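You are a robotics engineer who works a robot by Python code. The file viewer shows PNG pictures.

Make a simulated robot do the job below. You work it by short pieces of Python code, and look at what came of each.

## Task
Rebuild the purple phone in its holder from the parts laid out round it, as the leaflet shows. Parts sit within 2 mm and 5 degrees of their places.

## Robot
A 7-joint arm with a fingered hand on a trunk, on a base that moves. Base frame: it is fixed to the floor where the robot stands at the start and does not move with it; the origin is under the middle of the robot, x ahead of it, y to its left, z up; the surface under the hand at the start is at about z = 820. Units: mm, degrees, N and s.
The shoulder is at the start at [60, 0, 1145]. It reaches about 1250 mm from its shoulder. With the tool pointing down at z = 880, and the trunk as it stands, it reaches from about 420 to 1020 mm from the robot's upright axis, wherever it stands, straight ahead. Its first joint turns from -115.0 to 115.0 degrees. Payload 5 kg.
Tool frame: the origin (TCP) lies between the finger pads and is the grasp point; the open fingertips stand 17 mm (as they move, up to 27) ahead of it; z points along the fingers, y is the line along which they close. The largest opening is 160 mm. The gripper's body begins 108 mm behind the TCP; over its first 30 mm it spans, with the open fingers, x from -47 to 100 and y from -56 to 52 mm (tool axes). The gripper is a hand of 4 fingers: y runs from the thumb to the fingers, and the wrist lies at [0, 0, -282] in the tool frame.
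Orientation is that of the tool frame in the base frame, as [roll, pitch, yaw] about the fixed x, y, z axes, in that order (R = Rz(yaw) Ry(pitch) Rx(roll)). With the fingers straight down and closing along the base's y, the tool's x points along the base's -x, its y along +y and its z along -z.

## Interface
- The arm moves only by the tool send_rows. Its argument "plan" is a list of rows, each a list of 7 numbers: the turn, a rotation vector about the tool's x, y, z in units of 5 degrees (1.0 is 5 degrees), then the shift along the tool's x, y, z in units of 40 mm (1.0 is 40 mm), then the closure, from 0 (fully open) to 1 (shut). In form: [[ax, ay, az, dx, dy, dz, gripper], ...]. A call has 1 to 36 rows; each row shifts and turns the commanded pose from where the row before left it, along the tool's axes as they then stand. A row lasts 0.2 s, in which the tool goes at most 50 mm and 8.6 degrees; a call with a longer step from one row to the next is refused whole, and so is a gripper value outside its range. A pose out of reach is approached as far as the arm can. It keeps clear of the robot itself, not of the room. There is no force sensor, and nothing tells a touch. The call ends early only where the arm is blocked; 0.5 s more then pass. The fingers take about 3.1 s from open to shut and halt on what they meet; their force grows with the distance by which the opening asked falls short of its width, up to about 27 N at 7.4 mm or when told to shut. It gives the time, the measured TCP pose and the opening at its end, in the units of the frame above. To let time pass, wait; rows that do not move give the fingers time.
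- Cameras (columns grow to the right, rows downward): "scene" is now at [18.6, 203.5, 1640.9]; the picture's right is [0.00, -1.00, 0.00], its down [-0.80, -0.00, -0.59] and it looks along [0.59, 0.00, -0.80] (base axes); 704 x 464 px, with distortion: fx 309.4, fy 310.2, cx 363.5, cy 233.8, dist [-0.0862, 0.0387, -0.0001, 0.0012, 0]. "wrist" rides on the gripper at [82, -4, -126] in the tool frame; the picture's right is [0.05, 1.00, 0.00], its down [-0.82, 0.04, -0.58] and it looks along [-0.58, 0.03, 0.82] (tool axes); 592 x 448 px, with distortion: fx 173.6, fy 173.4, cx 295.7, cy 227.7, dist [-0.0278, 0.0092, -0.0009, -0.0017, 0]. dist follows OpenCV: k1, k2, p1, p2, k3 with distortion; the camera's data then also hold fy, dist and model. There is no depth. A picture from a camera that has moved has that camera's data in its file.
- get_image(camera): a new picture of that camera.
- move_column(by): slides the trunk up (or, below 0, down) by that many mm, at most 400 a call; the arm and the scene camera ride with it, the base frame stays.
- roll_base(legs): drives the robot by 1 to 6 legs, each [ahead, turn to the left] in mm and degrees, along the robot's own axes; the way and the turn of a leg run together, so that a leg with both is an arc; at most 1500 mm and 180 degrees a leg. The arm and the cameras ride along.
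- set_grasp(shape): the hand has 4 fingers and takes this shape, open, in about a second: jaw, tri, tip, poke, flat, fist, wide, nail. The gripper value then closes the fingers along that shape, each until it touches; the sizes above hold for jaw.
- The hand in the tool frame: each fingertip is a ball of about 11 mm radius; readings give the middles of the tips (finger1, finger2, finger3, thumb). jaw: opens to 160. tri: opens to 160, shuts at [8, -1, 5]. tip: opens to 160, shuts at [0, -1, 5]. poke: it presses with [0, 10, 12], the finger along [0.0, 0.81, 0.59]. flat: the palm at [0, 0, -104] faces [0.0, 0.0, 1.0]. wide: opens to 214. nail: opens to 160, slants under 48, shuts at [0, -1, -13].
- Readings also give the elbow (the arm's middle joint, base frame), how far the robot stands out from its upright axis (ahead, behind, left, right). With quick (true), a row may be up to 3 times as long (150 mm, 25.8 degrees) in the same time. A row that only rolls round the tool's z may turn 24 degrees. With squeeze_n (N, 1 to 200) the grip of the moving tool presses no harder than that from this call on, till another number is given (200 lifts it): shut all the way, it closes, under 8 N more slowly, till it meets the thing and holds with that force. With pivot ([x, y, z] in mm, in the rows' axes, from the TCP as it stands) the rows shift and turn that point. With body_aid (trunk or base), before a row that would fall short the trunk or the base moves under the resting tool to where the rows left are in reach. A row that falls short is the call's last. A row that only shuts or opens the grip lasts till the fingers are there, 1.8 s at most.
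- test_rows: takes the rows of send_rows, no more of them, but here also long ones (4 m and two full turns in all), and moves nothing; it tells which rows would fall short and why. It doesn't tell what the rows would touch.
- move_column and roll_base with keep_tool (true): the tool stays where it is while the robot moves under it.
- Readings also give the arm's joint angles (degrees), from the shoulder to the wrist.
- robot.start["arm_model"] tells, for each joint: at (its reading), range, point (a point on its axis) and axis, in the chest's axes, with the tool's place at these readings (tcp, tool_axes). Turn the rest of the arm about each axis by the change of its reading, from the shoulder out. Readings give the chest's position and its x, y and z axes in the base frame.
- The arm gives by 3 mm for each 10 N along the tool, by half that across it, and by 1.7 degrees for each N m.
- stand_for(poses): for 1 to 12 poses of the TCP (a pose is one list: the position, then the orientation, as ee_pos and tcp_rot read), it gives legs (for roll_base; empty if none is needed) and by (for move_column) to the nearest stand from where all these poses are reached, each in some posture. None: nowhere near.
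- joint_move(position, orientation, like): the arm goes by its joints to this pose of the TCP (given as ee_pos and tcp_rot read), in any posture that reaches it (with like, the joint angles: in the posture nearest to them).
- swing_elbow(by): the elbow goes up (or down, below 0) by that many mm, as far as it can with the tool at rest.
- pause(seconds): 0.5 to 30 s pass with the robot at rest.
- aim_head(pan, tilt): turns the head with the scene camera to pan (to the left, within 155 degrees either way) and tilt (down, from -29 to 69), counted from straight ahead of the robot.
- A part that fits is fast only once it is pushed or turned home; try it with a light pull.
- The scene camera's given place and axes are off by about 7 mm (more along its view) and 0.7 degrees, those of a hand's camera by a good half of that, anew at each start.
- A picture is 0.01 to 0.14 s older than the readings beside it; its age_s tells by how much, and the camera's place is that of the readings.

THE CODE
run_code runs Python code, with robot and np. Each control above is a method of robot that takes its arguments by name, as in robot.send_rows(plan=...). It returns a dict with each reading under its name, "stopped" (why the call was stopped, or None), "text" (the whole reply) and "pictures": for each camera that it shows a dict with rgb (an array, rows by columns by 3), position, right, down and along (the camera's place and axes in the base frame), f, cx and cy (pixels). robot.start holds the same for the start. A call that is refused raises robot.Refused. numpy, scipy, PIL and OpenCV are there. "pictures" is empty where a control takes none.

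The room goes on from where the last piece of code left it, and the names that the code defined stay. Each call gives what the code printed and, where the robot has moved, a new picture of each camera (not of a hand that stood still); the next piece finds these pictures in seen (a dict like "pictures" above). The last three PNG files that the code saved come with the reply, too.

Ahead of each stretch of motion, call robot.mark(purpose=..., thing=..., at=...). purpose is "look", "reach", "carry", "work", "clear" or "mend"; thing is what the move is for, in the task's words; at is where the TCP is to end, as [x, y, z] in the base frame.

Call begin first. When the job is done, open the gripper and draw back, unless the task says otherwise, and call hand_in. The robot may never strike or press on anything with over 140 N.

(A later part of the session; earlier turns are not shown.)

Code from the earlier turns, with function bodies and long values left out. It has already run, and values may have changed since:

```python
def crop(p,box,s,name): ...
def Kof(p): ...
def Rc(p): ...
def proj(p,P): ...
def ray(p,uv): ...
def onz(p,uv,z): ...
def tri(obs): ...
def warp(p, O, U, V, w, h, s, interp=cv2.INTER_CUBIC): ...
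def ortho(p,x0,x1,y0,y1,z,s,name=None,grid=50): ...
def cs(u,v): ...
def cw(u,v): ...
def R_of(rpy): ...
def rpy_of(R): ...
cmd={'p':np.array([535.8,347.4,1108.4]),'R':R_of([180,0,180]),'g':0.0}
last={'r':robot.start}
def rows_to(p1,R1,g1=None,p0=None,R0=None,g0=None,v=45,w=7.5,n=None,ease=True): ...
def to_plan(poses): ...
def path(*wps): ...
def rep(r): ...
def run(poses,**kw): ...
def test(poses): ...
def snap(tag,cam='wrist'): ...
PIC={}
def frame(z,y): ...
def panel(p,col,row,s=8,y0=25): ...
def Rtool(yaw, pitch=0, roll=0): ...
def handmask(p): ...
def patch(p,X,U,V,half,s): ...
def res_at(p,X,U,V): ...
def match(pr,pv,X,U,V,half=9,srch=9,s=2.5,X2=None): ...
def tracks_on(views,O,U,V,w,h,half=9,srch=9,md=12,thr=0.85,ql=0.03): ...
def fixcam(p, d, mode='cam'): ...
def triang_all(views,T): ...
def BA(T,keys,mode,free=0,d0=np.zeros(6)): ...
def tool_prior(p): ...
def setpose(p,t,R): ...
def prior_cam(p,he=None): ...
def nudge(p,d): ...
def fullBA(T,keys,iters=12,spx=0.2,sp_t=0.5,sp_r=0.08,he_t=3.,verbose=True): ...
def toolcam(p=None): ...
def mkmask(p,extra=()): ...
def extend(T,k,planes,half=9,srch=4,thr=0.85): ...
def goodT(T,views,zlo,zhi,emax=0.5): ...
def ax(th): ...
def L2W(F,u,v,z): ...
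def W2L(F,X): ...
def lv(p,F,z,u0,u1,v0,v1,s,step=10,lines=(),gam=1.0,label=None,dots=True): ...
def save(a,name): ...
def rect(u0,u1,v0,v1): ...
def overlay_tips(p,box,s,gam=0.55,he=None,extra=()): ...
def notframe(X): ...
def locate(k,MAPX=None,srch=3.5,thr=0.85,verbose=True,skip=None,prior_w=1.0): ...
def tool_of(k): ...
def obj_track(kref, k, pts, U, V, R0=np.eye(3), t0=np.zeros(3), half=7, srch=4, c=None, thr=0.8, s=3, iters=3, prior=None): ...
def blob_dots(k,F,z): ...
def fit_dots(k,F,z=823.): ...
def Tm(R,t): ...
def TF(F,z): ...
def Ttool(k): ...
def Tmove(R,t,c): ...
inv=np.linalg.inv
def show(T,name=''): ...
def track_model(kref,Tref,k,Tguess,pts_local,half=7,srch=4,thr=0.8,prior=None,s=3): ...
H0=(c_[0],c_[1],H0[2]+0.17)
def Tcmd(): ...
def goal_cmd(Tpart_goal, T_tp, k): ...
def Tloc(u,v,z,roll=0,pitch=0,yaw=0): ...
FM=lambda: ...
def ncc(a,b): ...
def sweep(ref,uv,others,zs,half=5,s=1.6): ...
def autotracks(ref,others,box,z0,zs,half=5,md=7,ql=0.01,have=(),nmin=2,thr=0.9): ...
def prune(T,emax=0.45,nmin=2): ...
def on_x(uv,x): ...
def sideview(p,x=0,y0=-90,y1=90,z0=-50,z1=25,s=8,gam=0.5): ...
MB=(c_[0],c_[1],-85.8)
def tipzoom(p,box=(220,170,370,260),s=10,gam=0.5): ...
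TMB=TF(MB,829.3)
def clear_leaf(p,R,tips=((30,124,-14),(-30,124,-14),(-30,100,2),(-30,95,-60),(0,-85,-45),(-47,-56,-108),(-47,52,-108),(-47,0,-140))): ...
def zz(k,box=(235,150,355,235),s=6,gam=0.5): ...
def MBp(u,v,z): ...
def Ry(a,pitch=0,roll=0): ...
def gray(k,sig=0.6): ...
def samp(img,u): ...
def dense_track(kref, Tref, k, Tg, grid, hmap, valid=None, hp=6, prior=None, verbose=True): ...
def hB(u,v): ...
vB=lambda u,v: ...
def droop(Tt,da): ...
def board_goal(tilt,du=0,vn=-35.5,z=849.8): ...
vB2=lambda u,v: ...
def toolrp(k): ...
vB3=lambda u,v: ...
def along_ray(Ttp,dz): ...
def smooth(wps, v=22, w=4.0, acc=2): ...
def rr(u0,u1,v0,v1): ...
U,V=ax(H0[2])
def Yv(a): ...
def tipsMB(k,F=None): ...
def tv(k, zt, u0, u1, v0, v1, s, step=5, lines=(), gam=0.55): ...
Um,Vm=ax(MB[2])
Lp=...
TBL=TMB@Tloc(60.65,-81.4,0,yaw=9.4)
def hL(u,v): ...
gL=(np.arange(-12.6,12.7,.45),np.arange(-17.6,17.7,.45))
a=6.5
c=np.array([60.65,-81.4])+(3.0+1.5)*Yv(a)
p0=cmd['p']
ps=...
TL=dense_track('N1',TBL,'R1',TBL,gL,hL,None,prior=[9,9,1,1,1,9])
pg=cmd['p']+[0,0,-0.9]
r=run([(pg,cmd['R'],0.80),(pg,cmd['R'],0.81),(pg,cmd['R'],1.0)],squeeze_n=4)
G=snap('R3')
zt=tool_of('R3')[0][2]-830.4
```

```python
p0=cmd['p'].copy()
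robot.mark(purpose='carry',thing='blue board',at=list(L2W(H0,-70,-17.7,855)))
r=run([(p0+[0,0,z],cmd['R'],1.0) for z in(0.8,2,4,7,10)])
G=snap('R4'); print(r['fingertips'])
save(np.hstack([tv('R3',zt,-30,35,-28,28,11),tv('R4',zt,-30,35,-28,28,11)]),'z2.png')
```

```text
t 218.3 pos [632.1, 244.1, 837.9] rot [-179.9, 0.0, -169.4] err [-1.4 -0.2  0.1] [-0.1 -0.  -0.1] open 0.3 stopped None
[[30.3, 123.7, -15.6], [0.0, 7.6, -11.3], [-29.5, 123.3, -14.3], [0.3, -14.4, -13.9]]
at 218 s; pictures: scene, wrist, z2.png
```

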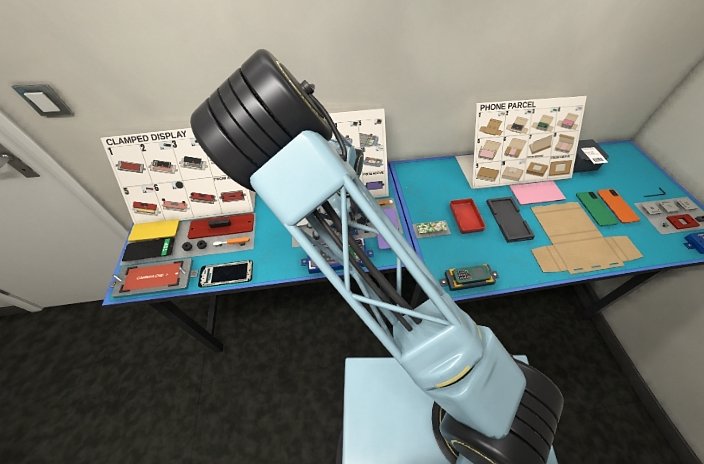

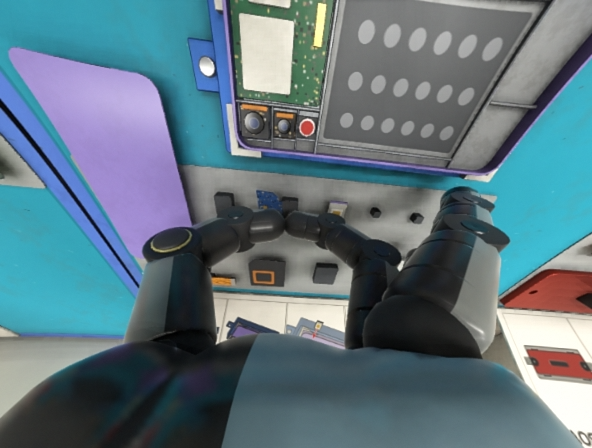

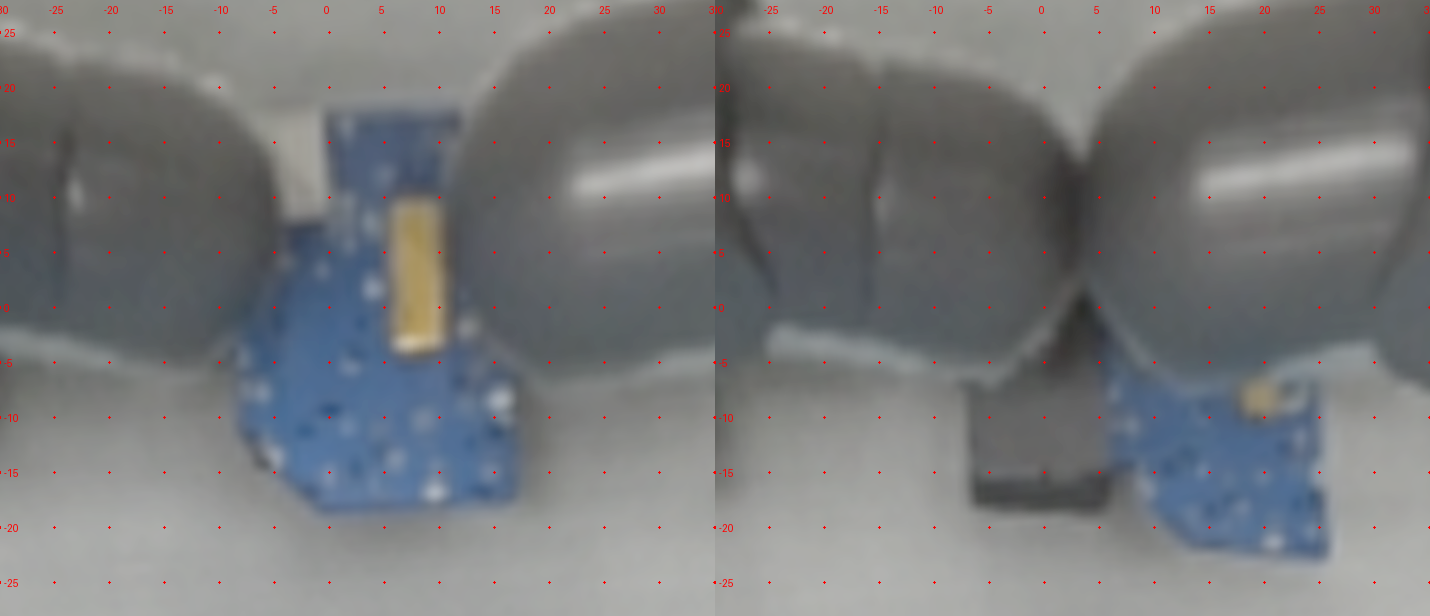

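```python
pg=MBp(80,-80,868)
robot.mark(purpose='mend',thing='blue board',at=list(MBp(40,-50,835)))
r=run(path(dict(p=pg,R=Ry(4),n=2)),squeeze_n=30)
r=robot.set_grasp(shape='poke'); last['r']=r; cmd['g']=0
print(r['text'][:500])
G=snap('R5'); mkmask(G); locate('R5')
save(np.hstack([lv(k,MB,826,40,130,-115,-30,8,step=5,gam=0.6) for k in('R4','R5')]),'z2.png')
save(overlay_tips(G,(150,120,450,330),4),'z.png')
```

```text
t 219.2 pos [634.4, 219.9, 870.6] rot [180.0, -0.1, -171.9] err [-1.8 -0.8  2.6] [-0.   0.1 -0.1] open 0.3 stopped None
t: 220.8
ee_pos: [634.5, 220.2, 870.3]
tcp_rot: [-179.9, -0.1, -171.9]
opening: 0.3
shape: poke
fingertips: [[29.6, 12.0, -34.8], [-0.1, 13.8, -36.5], [-30.5, 12.6, -35.5], [-0.1, 6.0, 3.2]]
joint angles: [-54.6, 46.2, -44.3, 111.0, -132.6, -43.1, 63.9]
elbow: [306.9, 296.1, 1469.1]
trunk travel left (down, up): [-500.0, 490.0]
robot x, y, heading: [-4.6, -0.4, -0.1]
stands out: [700.0, 310.0, 381.0, 350.0]
chest position: [-0.4, -0.6, 1143.4]
chest axes: [[1.0, 0.0, -0.0001], [0.0, 1.0, -0.0002
R5 n 21 med 0.16 corr [ 0.03  0.03  0.19  0.45 -1.02 -0.46] sd [0.19 0.2  0.16] tcp [634.88 220.1  869.77] vs cmd [-1.31 -0.64  1.77] [-0.03  0.09  0.18]
Traceback (most recent call last):
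  File "code137", line 7, in <module>
    save(np.hstack([lv(k,MB,826,40,130,-115,-30,8,step=5,gam=0.6) for k in('R4','R5')]),'z2.png')
                    ~~^^^^^^^^^^^^^^^^^^^^^^^^^^^^^^^^^^^^^^^^^^^
  File "code15", line 6, in lv
    if isinstance(p,str): label=label or p; p=CV[p]
                                              ~~^^^
KeyError: 'R4'
at 221 s; pictures: scene, wrist
```

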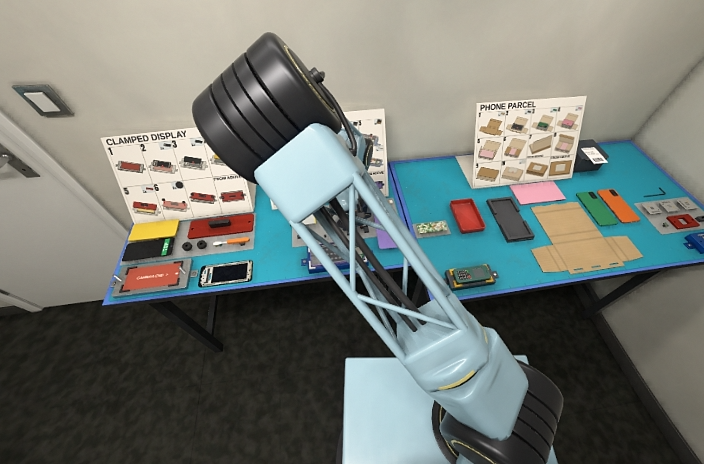

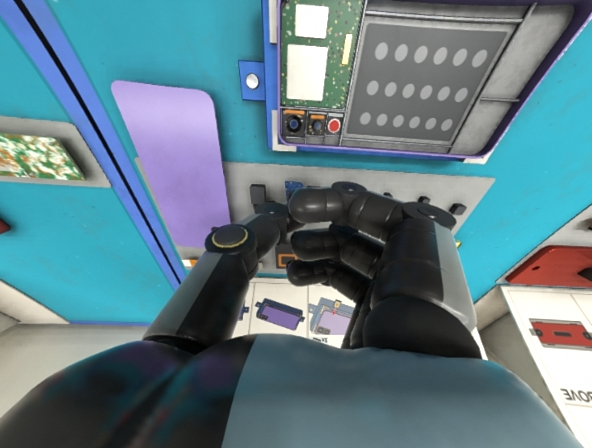

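```python
mkmask(PIC['R4']); locate('R4')
r=robot.set_grasp(shape='nail'); last['r']=r; cmd['g']=0
G=snap('R6'); mkmask(G); locate('R6'); print(r['fingertips'])
TL=dense_track('N1',TBL,'R6',TMB@Tloc(75,-82,-3.6,pitch=19,yaw=5),gL,hL,None,prior=[9,9,3,9,9,9]); show(inv(TMB)@TL,'MB')
for q in [(-12.5,17.6,0),(12.5,17.6,0),(12.5,-17.6,0),(-12.5,-10,0)]: print(q,np.round((inv(TMB)@TL@np.r_[q,1])[:3]+[0,0,829.3],1))
save(np.hstack([lv('R6',MB,826,-20,130,-120,10,8,step=10,gam=0.6)]),'z2.png')
```

```text
R4 n 16 med 0.24 corr [ 0.01  0.01  0.21 -0.29 -0.15  0.07] sd [0.12 0.14 0.08] tcp [632.04 244.25 838.82] vs cmd [-1.49 -0.06  1.02] [-0.09  0.09  0.09]
R6 n 53 med 0.28 corr [ 0.04  0.05  0.19  0.61 -0.91 -0.51] sd [0.15 0.17 0.1 ] tcp [635.   220.27 869.65] vs cmd [-1.19 -0.47  1.65] [-0.02  0.11  0.18]
[[30.0, 116.7, -9.3], [0.2, 88.3, 7.1], [-29.8, 118.8, -10.2], [0.4, -85.5, 7.4]]
dense R6 rms 0.566
MB [ 72.61 -77.02  -6.11] [ 0.18 25.05 10.67]
(-12.5, 17.6, 0) [ 58.2 -61.8 828.5]
(12.5, 17.6, 0) [ 80.5 -57.6 817.9]
(12.5, -17.6, 0) [ 87.  -92.2 817.8]
(-12.5, -10, 0) [ 63.3 -88.9 828.5]
at 222 s; pictures: scene, wrist, z2.png
```

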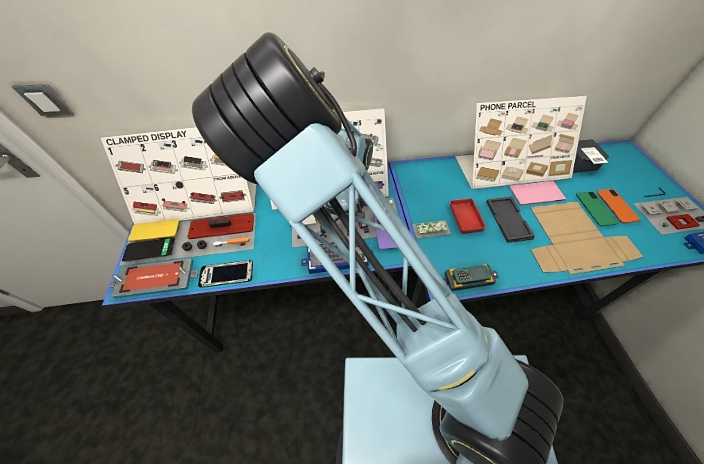

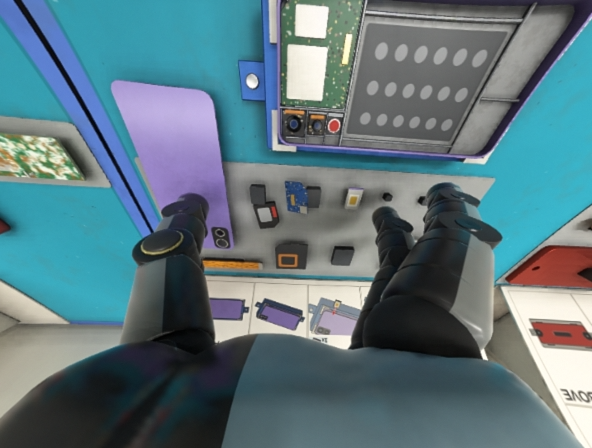

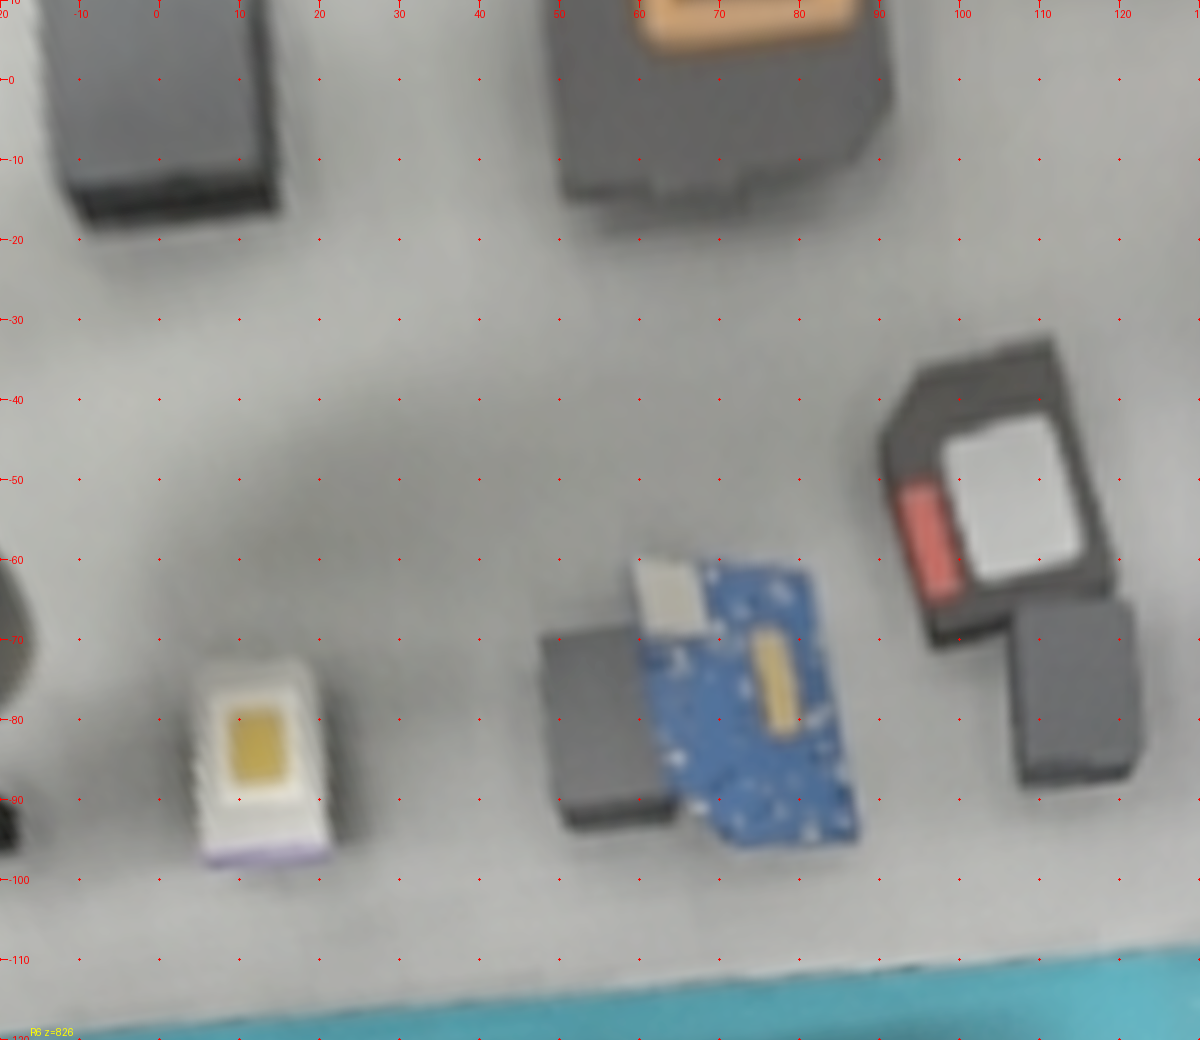

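```python
TH_OPEN=np.array([0.3,-91.7,4.3])
def thumb_pose(u,v,zb,a,roll=7,pitch=0,F=None,off=(0.7,0.2,-1.1)):
    # command that puts the thumb ball's lowest point at (u,v,zb)
    F=F or MB; R=Rtool(F[2]+90+a,pitch,roll); return L2W(F,u,v,zb+13)-R@TH_OPEN+np.array(off),R
pg,Rg=thumb_pose(77.0,-78.5,826.1+5,10)
robot.mark(purpose='mend',thing='blue board',at=list(pg))
r=run(smooth([(pg+[4,-25,20],Rg,0),(pg,Rg,0)],v=35))
G=snap('R7'); mkmask(G); locate('R7'); print(r['fingertips'],tipsMB('R7'))
save(np.hstack([lv('R7',MB,826,20,130,-120,-20,9,step=10,gam=0.6)]),'z2.png')
```

```text
t 223.4 pos [615.5, 312.2, 859.6] rot [173.3, -0.1, -166.2] err [-0.8  0.4  1.2] [-0.3  0.  -0.4] open 159.0 stopped None
R7 n 53 med 0.45 corr [-0.03 -0.09 -0.04  0.42  0.33 -0.37] sd [0.12 0.09 0.09] tcp [615.63 313.14 859.51] vs cmd [-0.63  1.3   1.06] [-0.29 -0.02 -0.37]
[[29.8, 124.4, -15.0], [1.0, 90.3, 6.3], [-30.3, 124.8, -15.5], [0.2, -93.2, 4.5]] [array([-128.8, -143.5,  889. ]), array([-102.6, -109.8,  863.8]), array([-139.1,  -84.3,  889.5]), array([ 77.1, -78.6, 844.1])]
at 223 s; pictures: scene, wrist, z2.png
```

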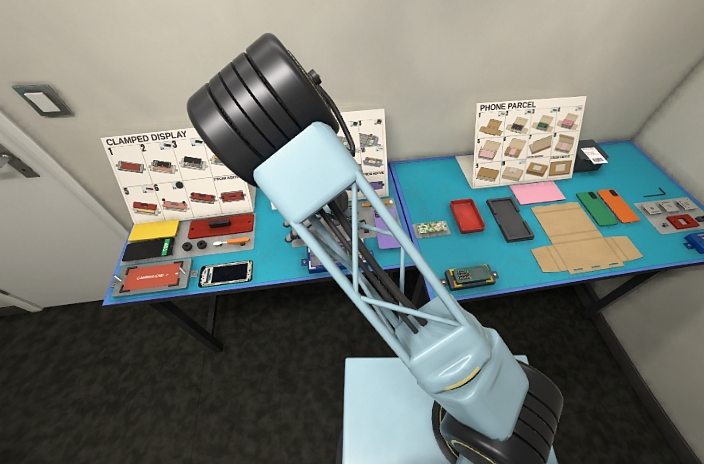

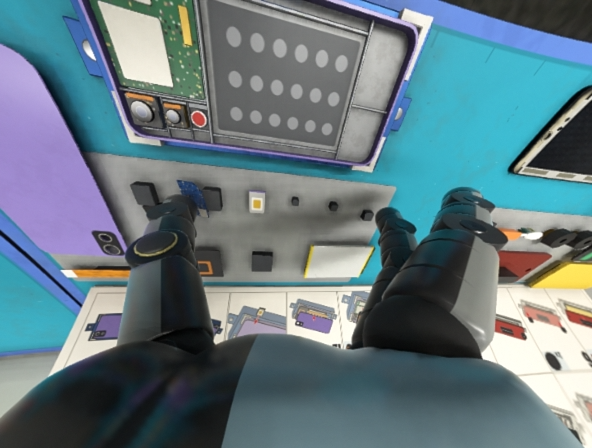

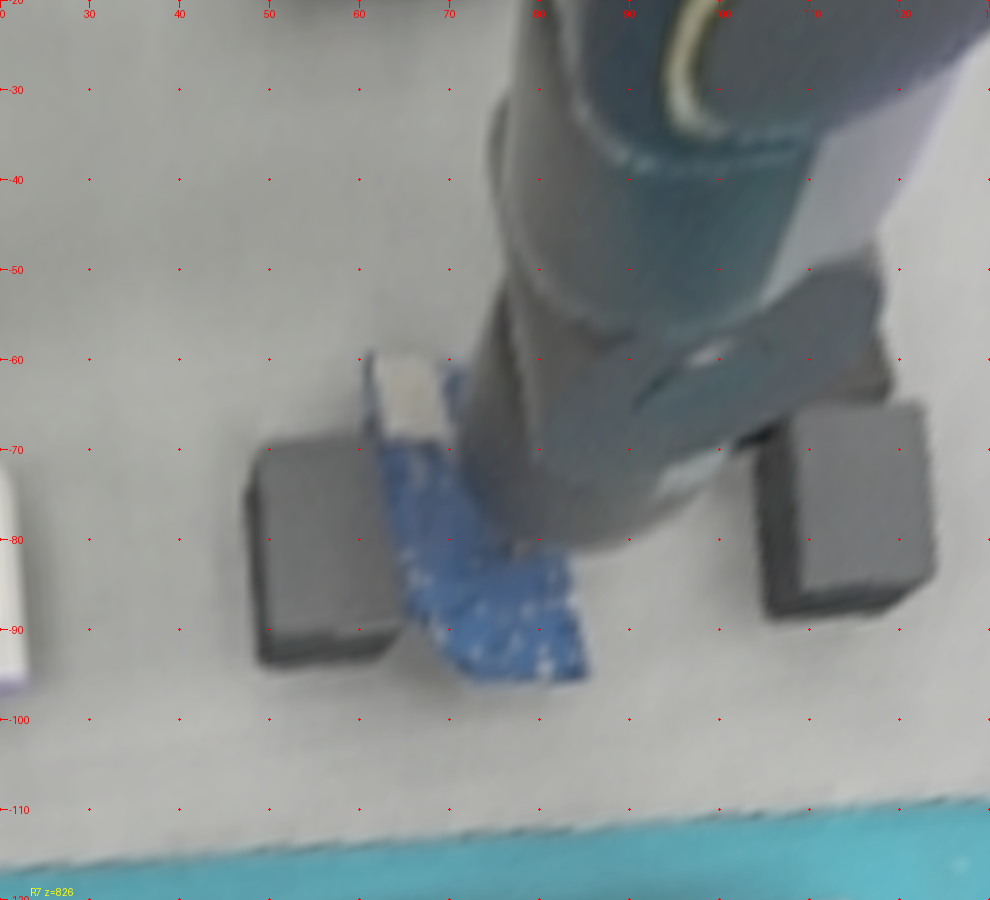

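```python
def tp(u,v,zb,a,**k):
    p,R=thumb_pose(u,v,zb,a,**k); return dict(p=p,R=R)
r=run(path(dict(tp(77,-78.5,825.0,10),n=2),dict(tp(82.2,-75,820.9,10),n=3),dict(tp(78,-47,820.9,10),n=5)))
G=snap('R8'); mkmask(G); locate('R8'); print(r['fingertips'],tipsMB('R8'))
save(np.hstack([lv('R8',MB,823,20,130,-110,-10,9,step=10,gam=0.6)]),'z2.png')
```

```text
t 226.3 pos [645.9, 312.9, 848.4] rot [173.1, 0.0, -165.7] err [-1.8 -0.2  0.2] [-0.1 -0.   0.1] open 159.0 stopped None
R8 n 47 med 0.24 corr [-0.03  0.07  0.02  0.58 -0.18  0.01] sd [0.1  0.12 0.1 ] tcp [646.79 313.11 849.55] vs cmd [-0.96 -0.04  1.31] [-0.13  0.08  0.14]
[[29.8, 124.4, -15.0], [1.0, 90.3, 6.3], [-30.3, 124.8, -15.5], [-0.4, -91.4, 4.6]] [array([-125.9, -113.4,  879.4]), array([-100.2,  -79.6,  854.1]), array([-136.8,  -54.3,  879.9]), array([ 77.4, -46.4, 834. ])]
at 226 s; pictures: scene, wrist, z2.png
```

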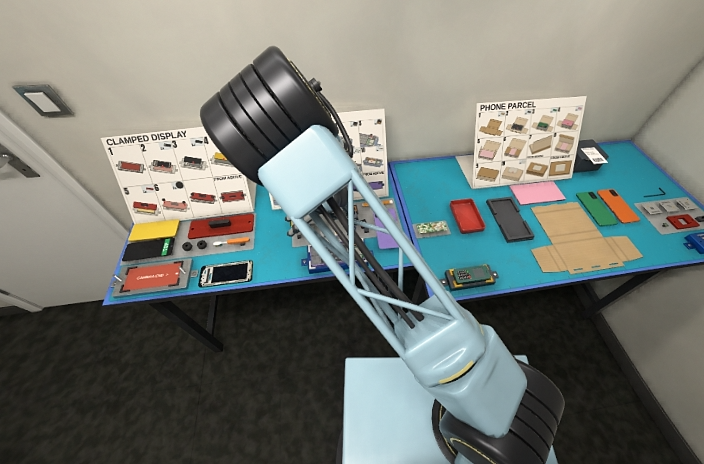

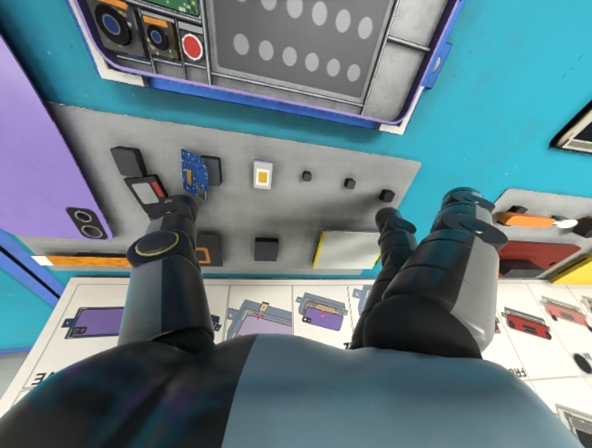

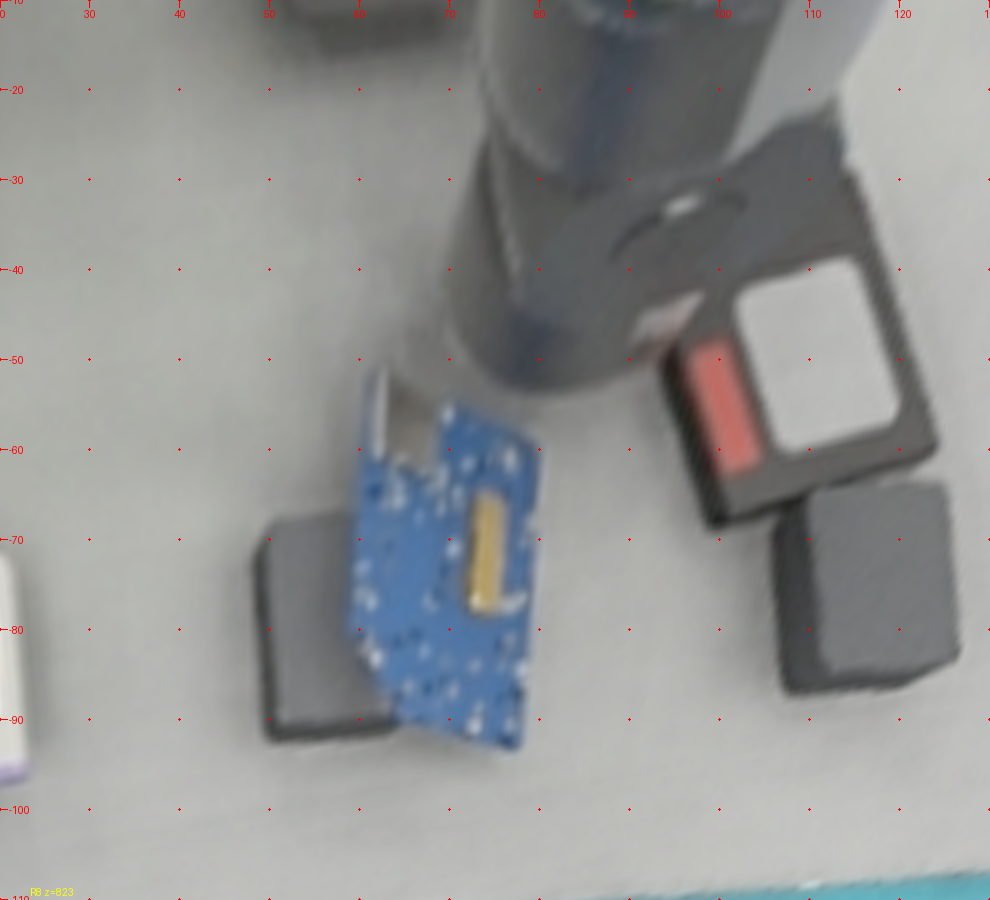

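```python
pg=MBp(70.5,-80,828.5)+[0.7,0,0]
Rg=Ry(0,0,3)
robot.mark(purpose='mend',thing='blue board',at=list(pg))
p0=cmd['p']
ps=smooth([(p0+[0,0,22],cmd['R'],0.1),(pg+[6,25,42],Ry(3,0,4),0.55),(pg+[0,0,25],Rg,0.85),(pg+[0,0,9],Rg,0.88)],v=35)
r=run(ps)
G=snap('R9'); mkmask(G); locate('R9'); print(r['fingertips'],tipsMB('R9'))
save(np.hstack([lv('R9',MB,z,40,100,-105,-45,11,step=5,gam=0.6) for z in(823,832.5)]),'z2.png')
```

```text
t 230.2 pos [635.6, 228.9, 839.5] rot [177.3, -0.1, -175.9] err [-0.6 -1.3  2. ] [-0.3  0.1 -0.1] open 22.5 stopped None
R9 n 20 med 0.49 corr [ 0.14 -0.02  0.1   0.27 -0.2  -0.64] sd [0.16 0.18 0.11] tcp [635.22 230.31 838.89] vs cmd [-0.98  0.1   1.39] [-0.14  0.02 -0.05]
[[30.1, 123.7, -12.9], [-0.3, 19.9, -12.7], [-30.3, 124.8, -15.5], [-0.3, -25.6, -14.7]] [array([ -52.5, -110.3,  858. ]), array([ 51.1, -79.9, 852.6]), array([-53.5, -49.9, 860.6]), array([ 96.7, -80. , 852.3])]
at 230 s; pictures: scene, wrist, z2.png
```

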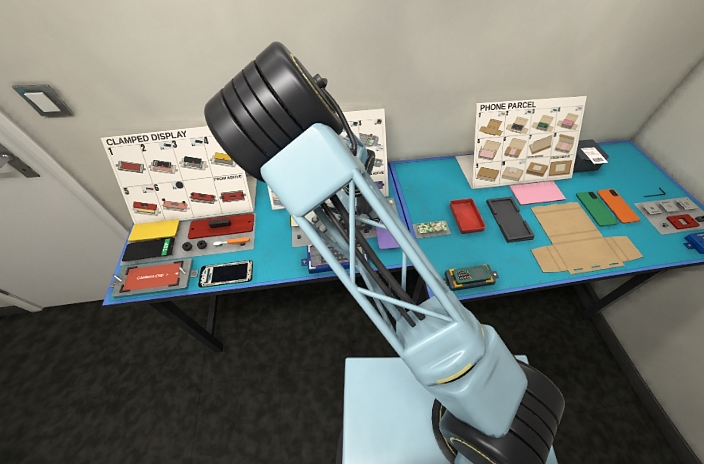

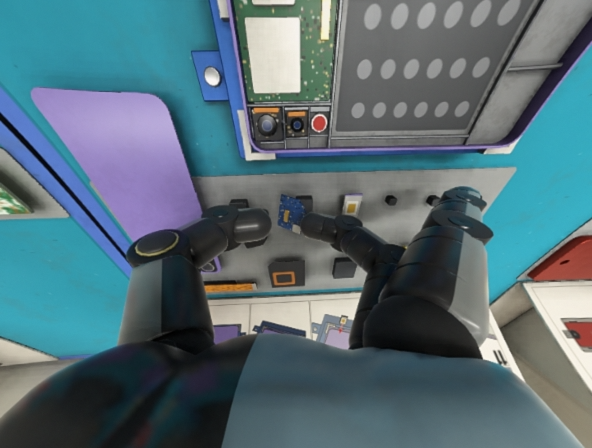

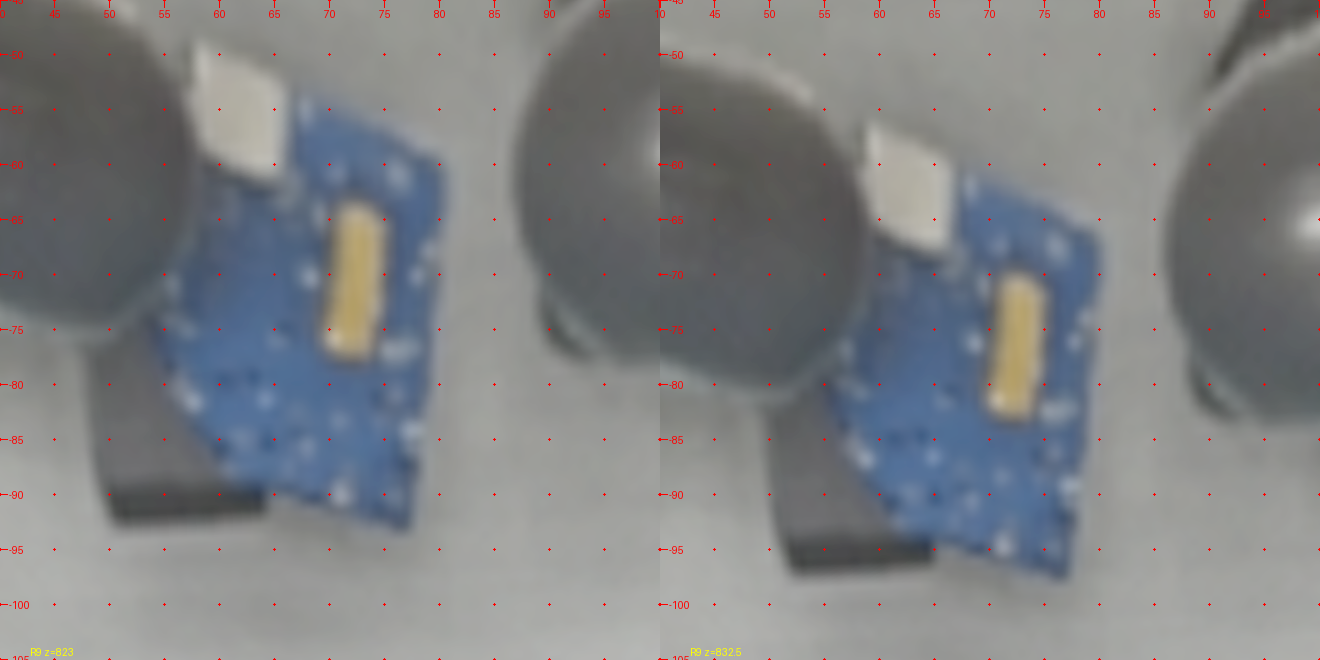

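```python
pg=pg+2.5*Vm-0.8*Um
r=run(path(dict(p=pg+[0,0,4.5],n=2),dict(p=pg,n=4)))
G=snap('R10'); mkmask(G); locate('R10'); print(r['fingertips'],tipsMB('R10'))
save(np.hstack([lv('R10',MB,z,40,100,-105,-45,11,step=5,gam=0.6) for z in(830.4,)]),'z2.png')
```

```text
t 231.9 pos [637.9, 230.6, 830.2] rot [177.2, 0.0, -175.9] err [-0.7 -0.6  1.7] [-0.2 -0.  -0.1] open 18.8 stopped None
R10 n 17 med 0.43 corr [ 0.    0.02  0.01  0.55 -0.37  0.18] sd [0.13 0.16 0.1 ] tcp [638.42 231.31 830.45] vs cmd [-0.21  0.12  1.95] [-0.18  0.02 -0.04]
[[29.2, 122.3, -12.3], [0.3, 18.2, -12.1], [-29.8, 122.7, -13.6], [-0.4, -22.2, -13.8]] [array([ -51.9, -106.1,  848.8]), array([ 52. , -77.3, 843.4]), array([-52.2, -47.1, 850.1]), array([ 92.5, -76.6, 843.1])]
at 232 s; pictures: scene, wrist, z2.png
```

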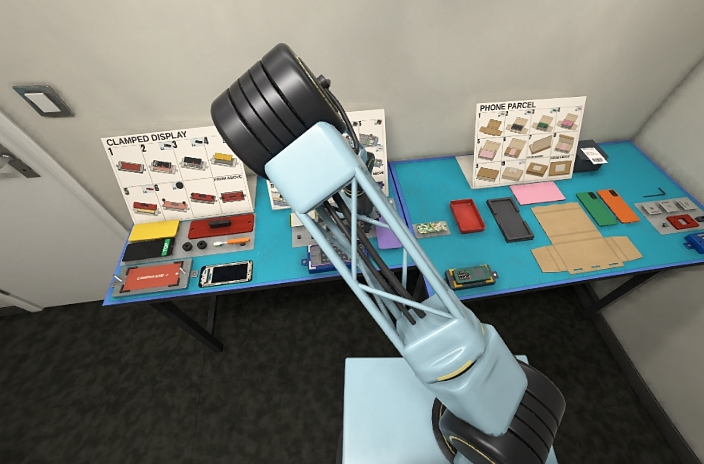

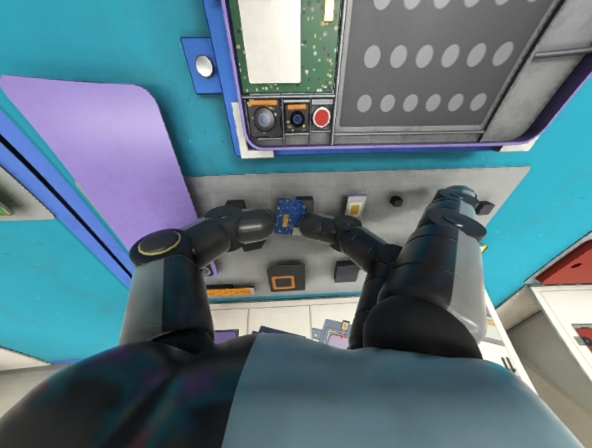

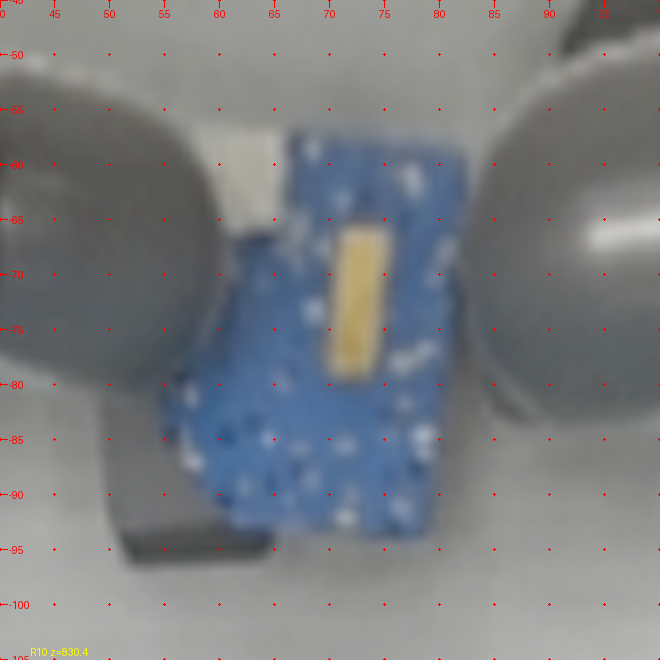

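```python
p0=cmd['p'].copy()
r=run(path(dict(p=p0-1.8*Um,g=0.903,n=1),dict(n=1),dict(p=p0-13.8*Um-1.0*Vm+[0,0,0.2],R=Ry(3,0,3),n=6)))
G=snap('R11'); mkmask(G); locate('R11'); print(r['fingertips'],tipsMB('R11'))
save(np.hstack([lv('R11',MB,z,30,90,-105,-45,11,step=5,gam=0.6) for z in(830.4,)]),'z2.png')
```

```text
t 234.9 pos [636.4, 244.6, 829.1] rot [177.0, 0.0, -172.8] err [-0.2 -0.3  0.4] [-0. -0. -0.] open 16.0 stopped None
R11 n 16 med 0.61 corr [ 0.13 -0.03  0.15  0.02  0.03  0.16] sd [0.15 0.17 0.14] tcp [636.18 244.53 829.71] vs cmd [-0.45 -0.35  1.01] [0.12 0.   0.07]
[[30.0, 124.2, -14.2], [-0.2, 18.4, -11.0], [-29.6, 124.6, -14.7], [0.2, -21.6, -14.0]] [array([ -65.2, -114.8,  850.6]), array([ 38.5, -79. , 841.7]), array([-68.8, -55.3, 851.2]), array([ 78.6, -77.3, 842.5])]
at 235 s; pictures: scene, wrist, z2.png
```

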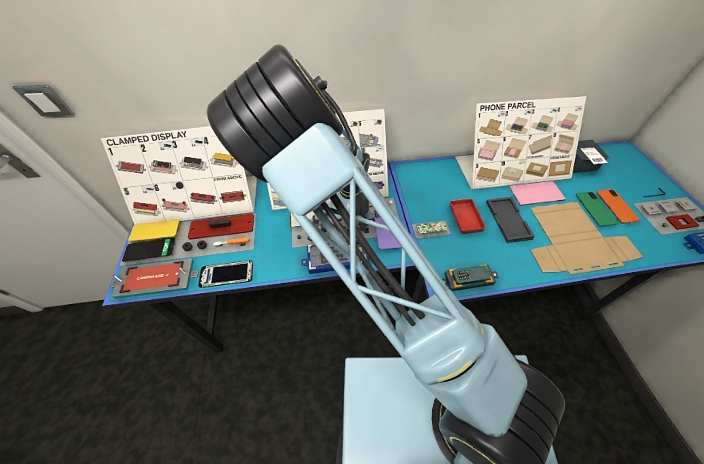

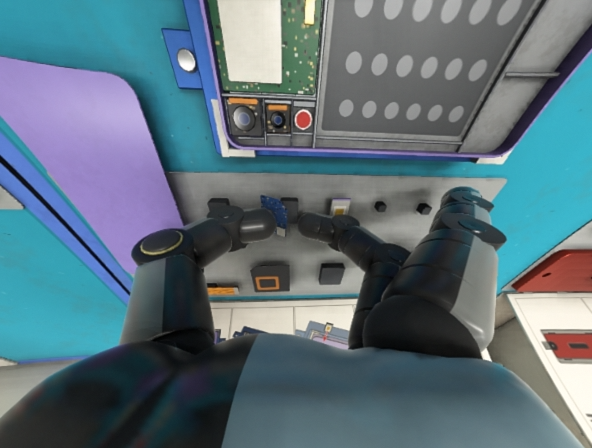

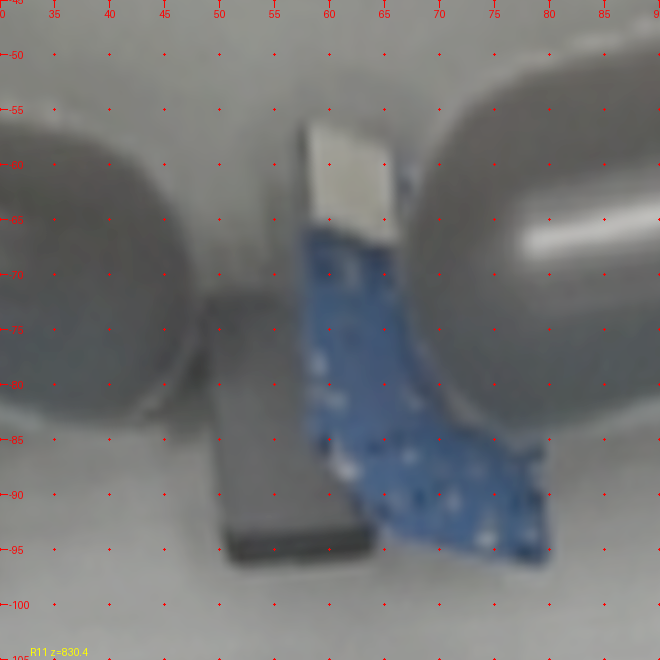

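```python
pg=MBp(71.6,-77,828.3)+[0.4,0.2,0]
Rg=Ry(1,0,4)
robot.mark(purpose='mend',thing='blue board',at=list(pg))
r=run(path(dict(p=cmd['p']+[0,0,6]+1*Um,n=1),dict(p=pg+[0,0,6.2],R=Rg,n=2)))
G=snap('R12'); mkmask(G); locate('R12'); print(r['fingertips'],tipsMB('R12'))
save(np.hstack([lv('R12',MB,z,40,100,-105,-45,11,step=5,gam=0.6) for z in(823,832.5)]),'z2.png')
```

```text
t 236.0 pos [638.6, 228.2, 835.2] rot [176.2, 0.0, -174.7] err [-0.4 -1.3  0.7] [-0.2 -0.   0.1] open 15.2 stopped None
R12 n 17 med 0.61 corr [ 0.22 -0.04  0.15  0.11 -0.67  0.09] sd [0.19 0.21 0.2 ] tcp [638.68 228.64 835.24] vs cmd [-0.29 -0.89  0.74] [-0.01 -0.08  0.27]
[[30.0, 124.2, -14.2], [-0.2, 18.4, -11.0], [-29.6, 124.6, -14.7], [-0.5, -19.8, -13.6]] [array([ -49.9, -109.7,  858. ]), array([ 54.7, -77.1, 847.5]), array([-51.6, -50.1, 858.6]), array([ 93. , -76. , 847.4])]
at 236 s; pictures: scene, wrist, z2.png
```

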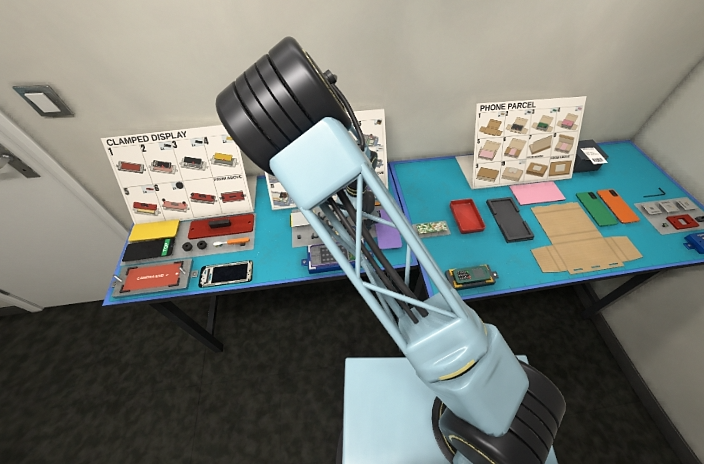

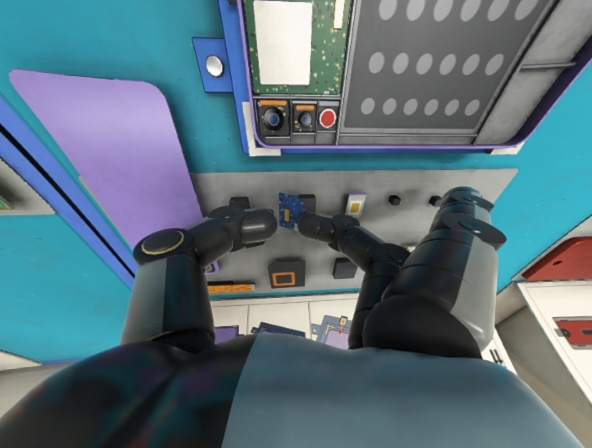

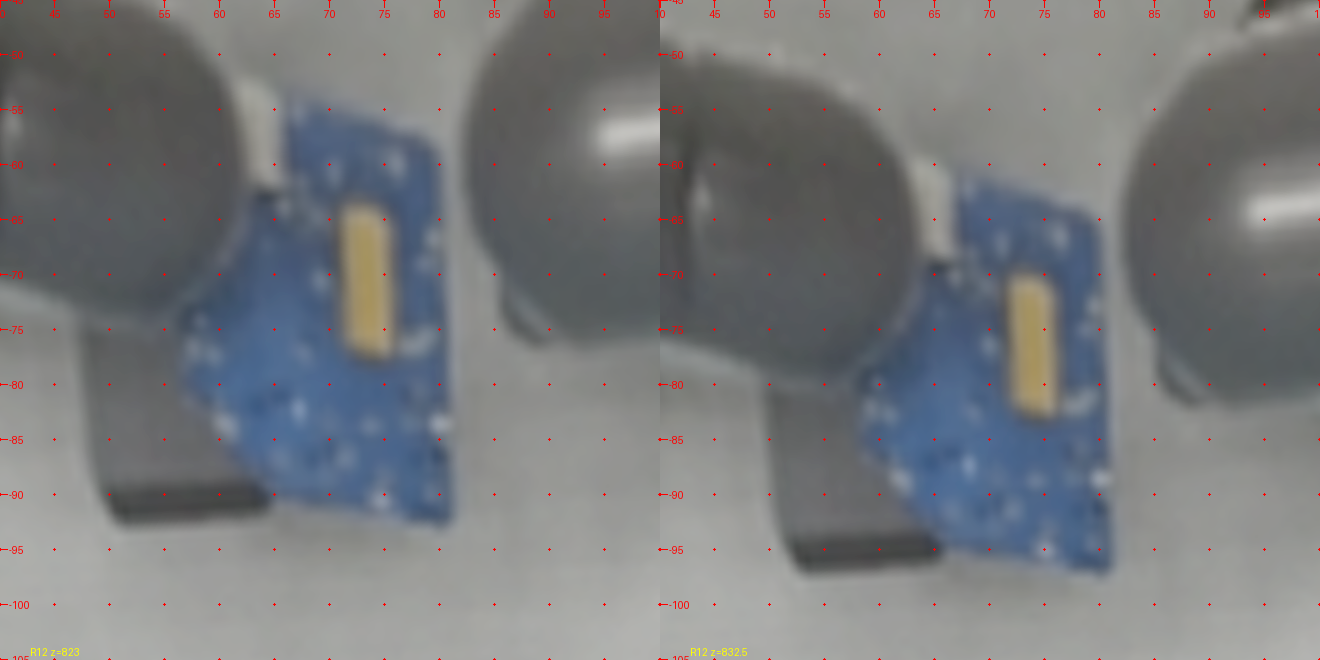

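```python
pg=cmd['p']-1.8*Um; pg[2]=828.7
r=run(path(dict(p=pg+[0,0,4],R=Ry(1.5,0,5.2),n=1),dict(p=pg,n=4)))
G=snap('R13'); mkmask(G); locate('R13'); print(r['fingertips'],tipsMB('R13'))
save(np.hstack([lv('R13',MB,z,40,100,-105,-45,11,step=5,gam=0.6) for z in(830.4,)]),'z2.png')
```

```text
t 237.2 pos [637.8, 231.6, 829.4] rot [174.7, 0.2, -174.5] err [-1.   0.3  0.7] [ 0.1 -0.2 -0.2] open 15.2 stopped None
R13 n 15 med 0.84 corr [ 0.02 -0.05 -0.12 -0.07 -0.41  0.02] sd [0.16 0.17 0.12] tcp [638.12 231.04 829.86] vs cmd [-0.71 -0.29  1.16] [ 0.09 -0.21 -0.32]
[[30.0, 124.2, -14.2], [-0.1, 17.5, -12.3], [-29.6, 124.6, -14.7], [-0.5, -19.8, -13.6]] [array([ -51.9, -109.9,  855.3]), array([ 53.6, -77.6, 843.7]), array([-53.4, -50.3, 856.1]), array([ 90.8, -76.4, 841.6])]
at 237 s; pictures: scene, wrist, z2.png
```

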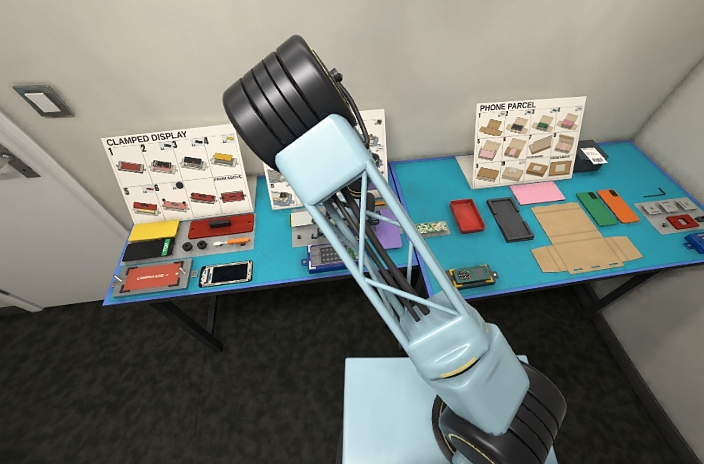

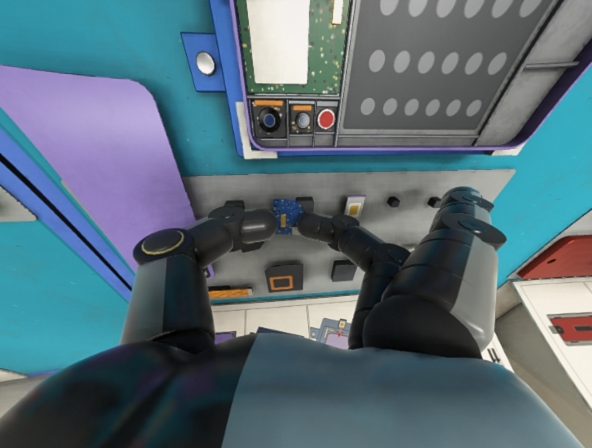

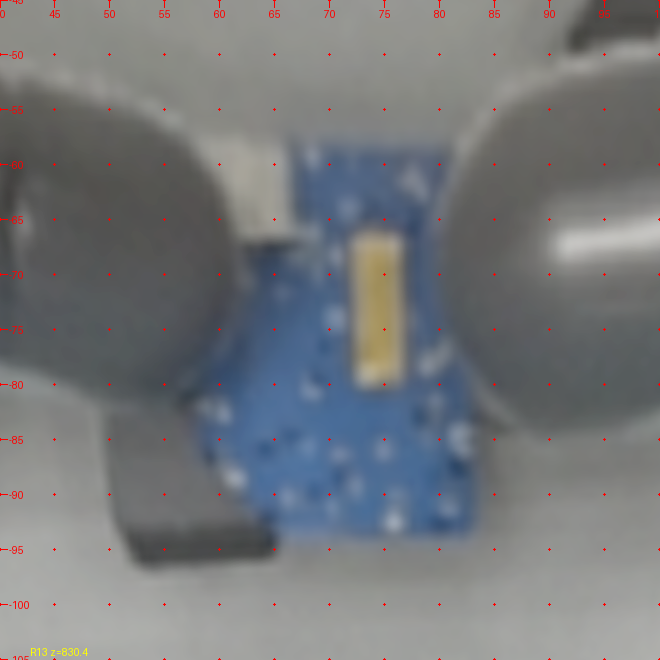

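```python
r=run(path(dict(p=cmd['p']-2.8*Um,n=3)))
G=snap('R14'); mkmask(G); locate('R14'); print(r['fingertips'],tipsMB('R14'))
save(np.hstack([lv(k,MB,830.4,40,100,-105,-45,11,step=5,gam=0.6) for k in('R13','R14')]),'z2.png')
```

```text
t 238.5 pos [638.3, 234.5, 828.5] rot [174.7, 0.2, -174.5] err [-0.3  0.4 -0.2] [ 0.1 -0.2 -0.2] open 14.9 stopped None
R14 n 14 med 0.49 corr [ 0.01 -0.03  0.06 -0.03 -0.81  0.56] sd [0.16 0.16 0.15] tcp [638.37 233.72 829.61] vs cmd [-0.26 -0.4   0.91] [ 0.09 -0.19 -0.19]
[[30.0, 124.2, -14.2], [-0.1, 17.5, -12.3], [-29.6, 124.6, -14.7], [-0.5, -19.8, -13.6]] [array([ -54.4, -109.8,  855.1]), array([ 50.9, -77.2, 843.5]), array([-56.2, -50.2, 855.8]), array([ 88.2, -75.9, 841.3])]
at 239 s; pictures: scene, wrist, z2.png
```

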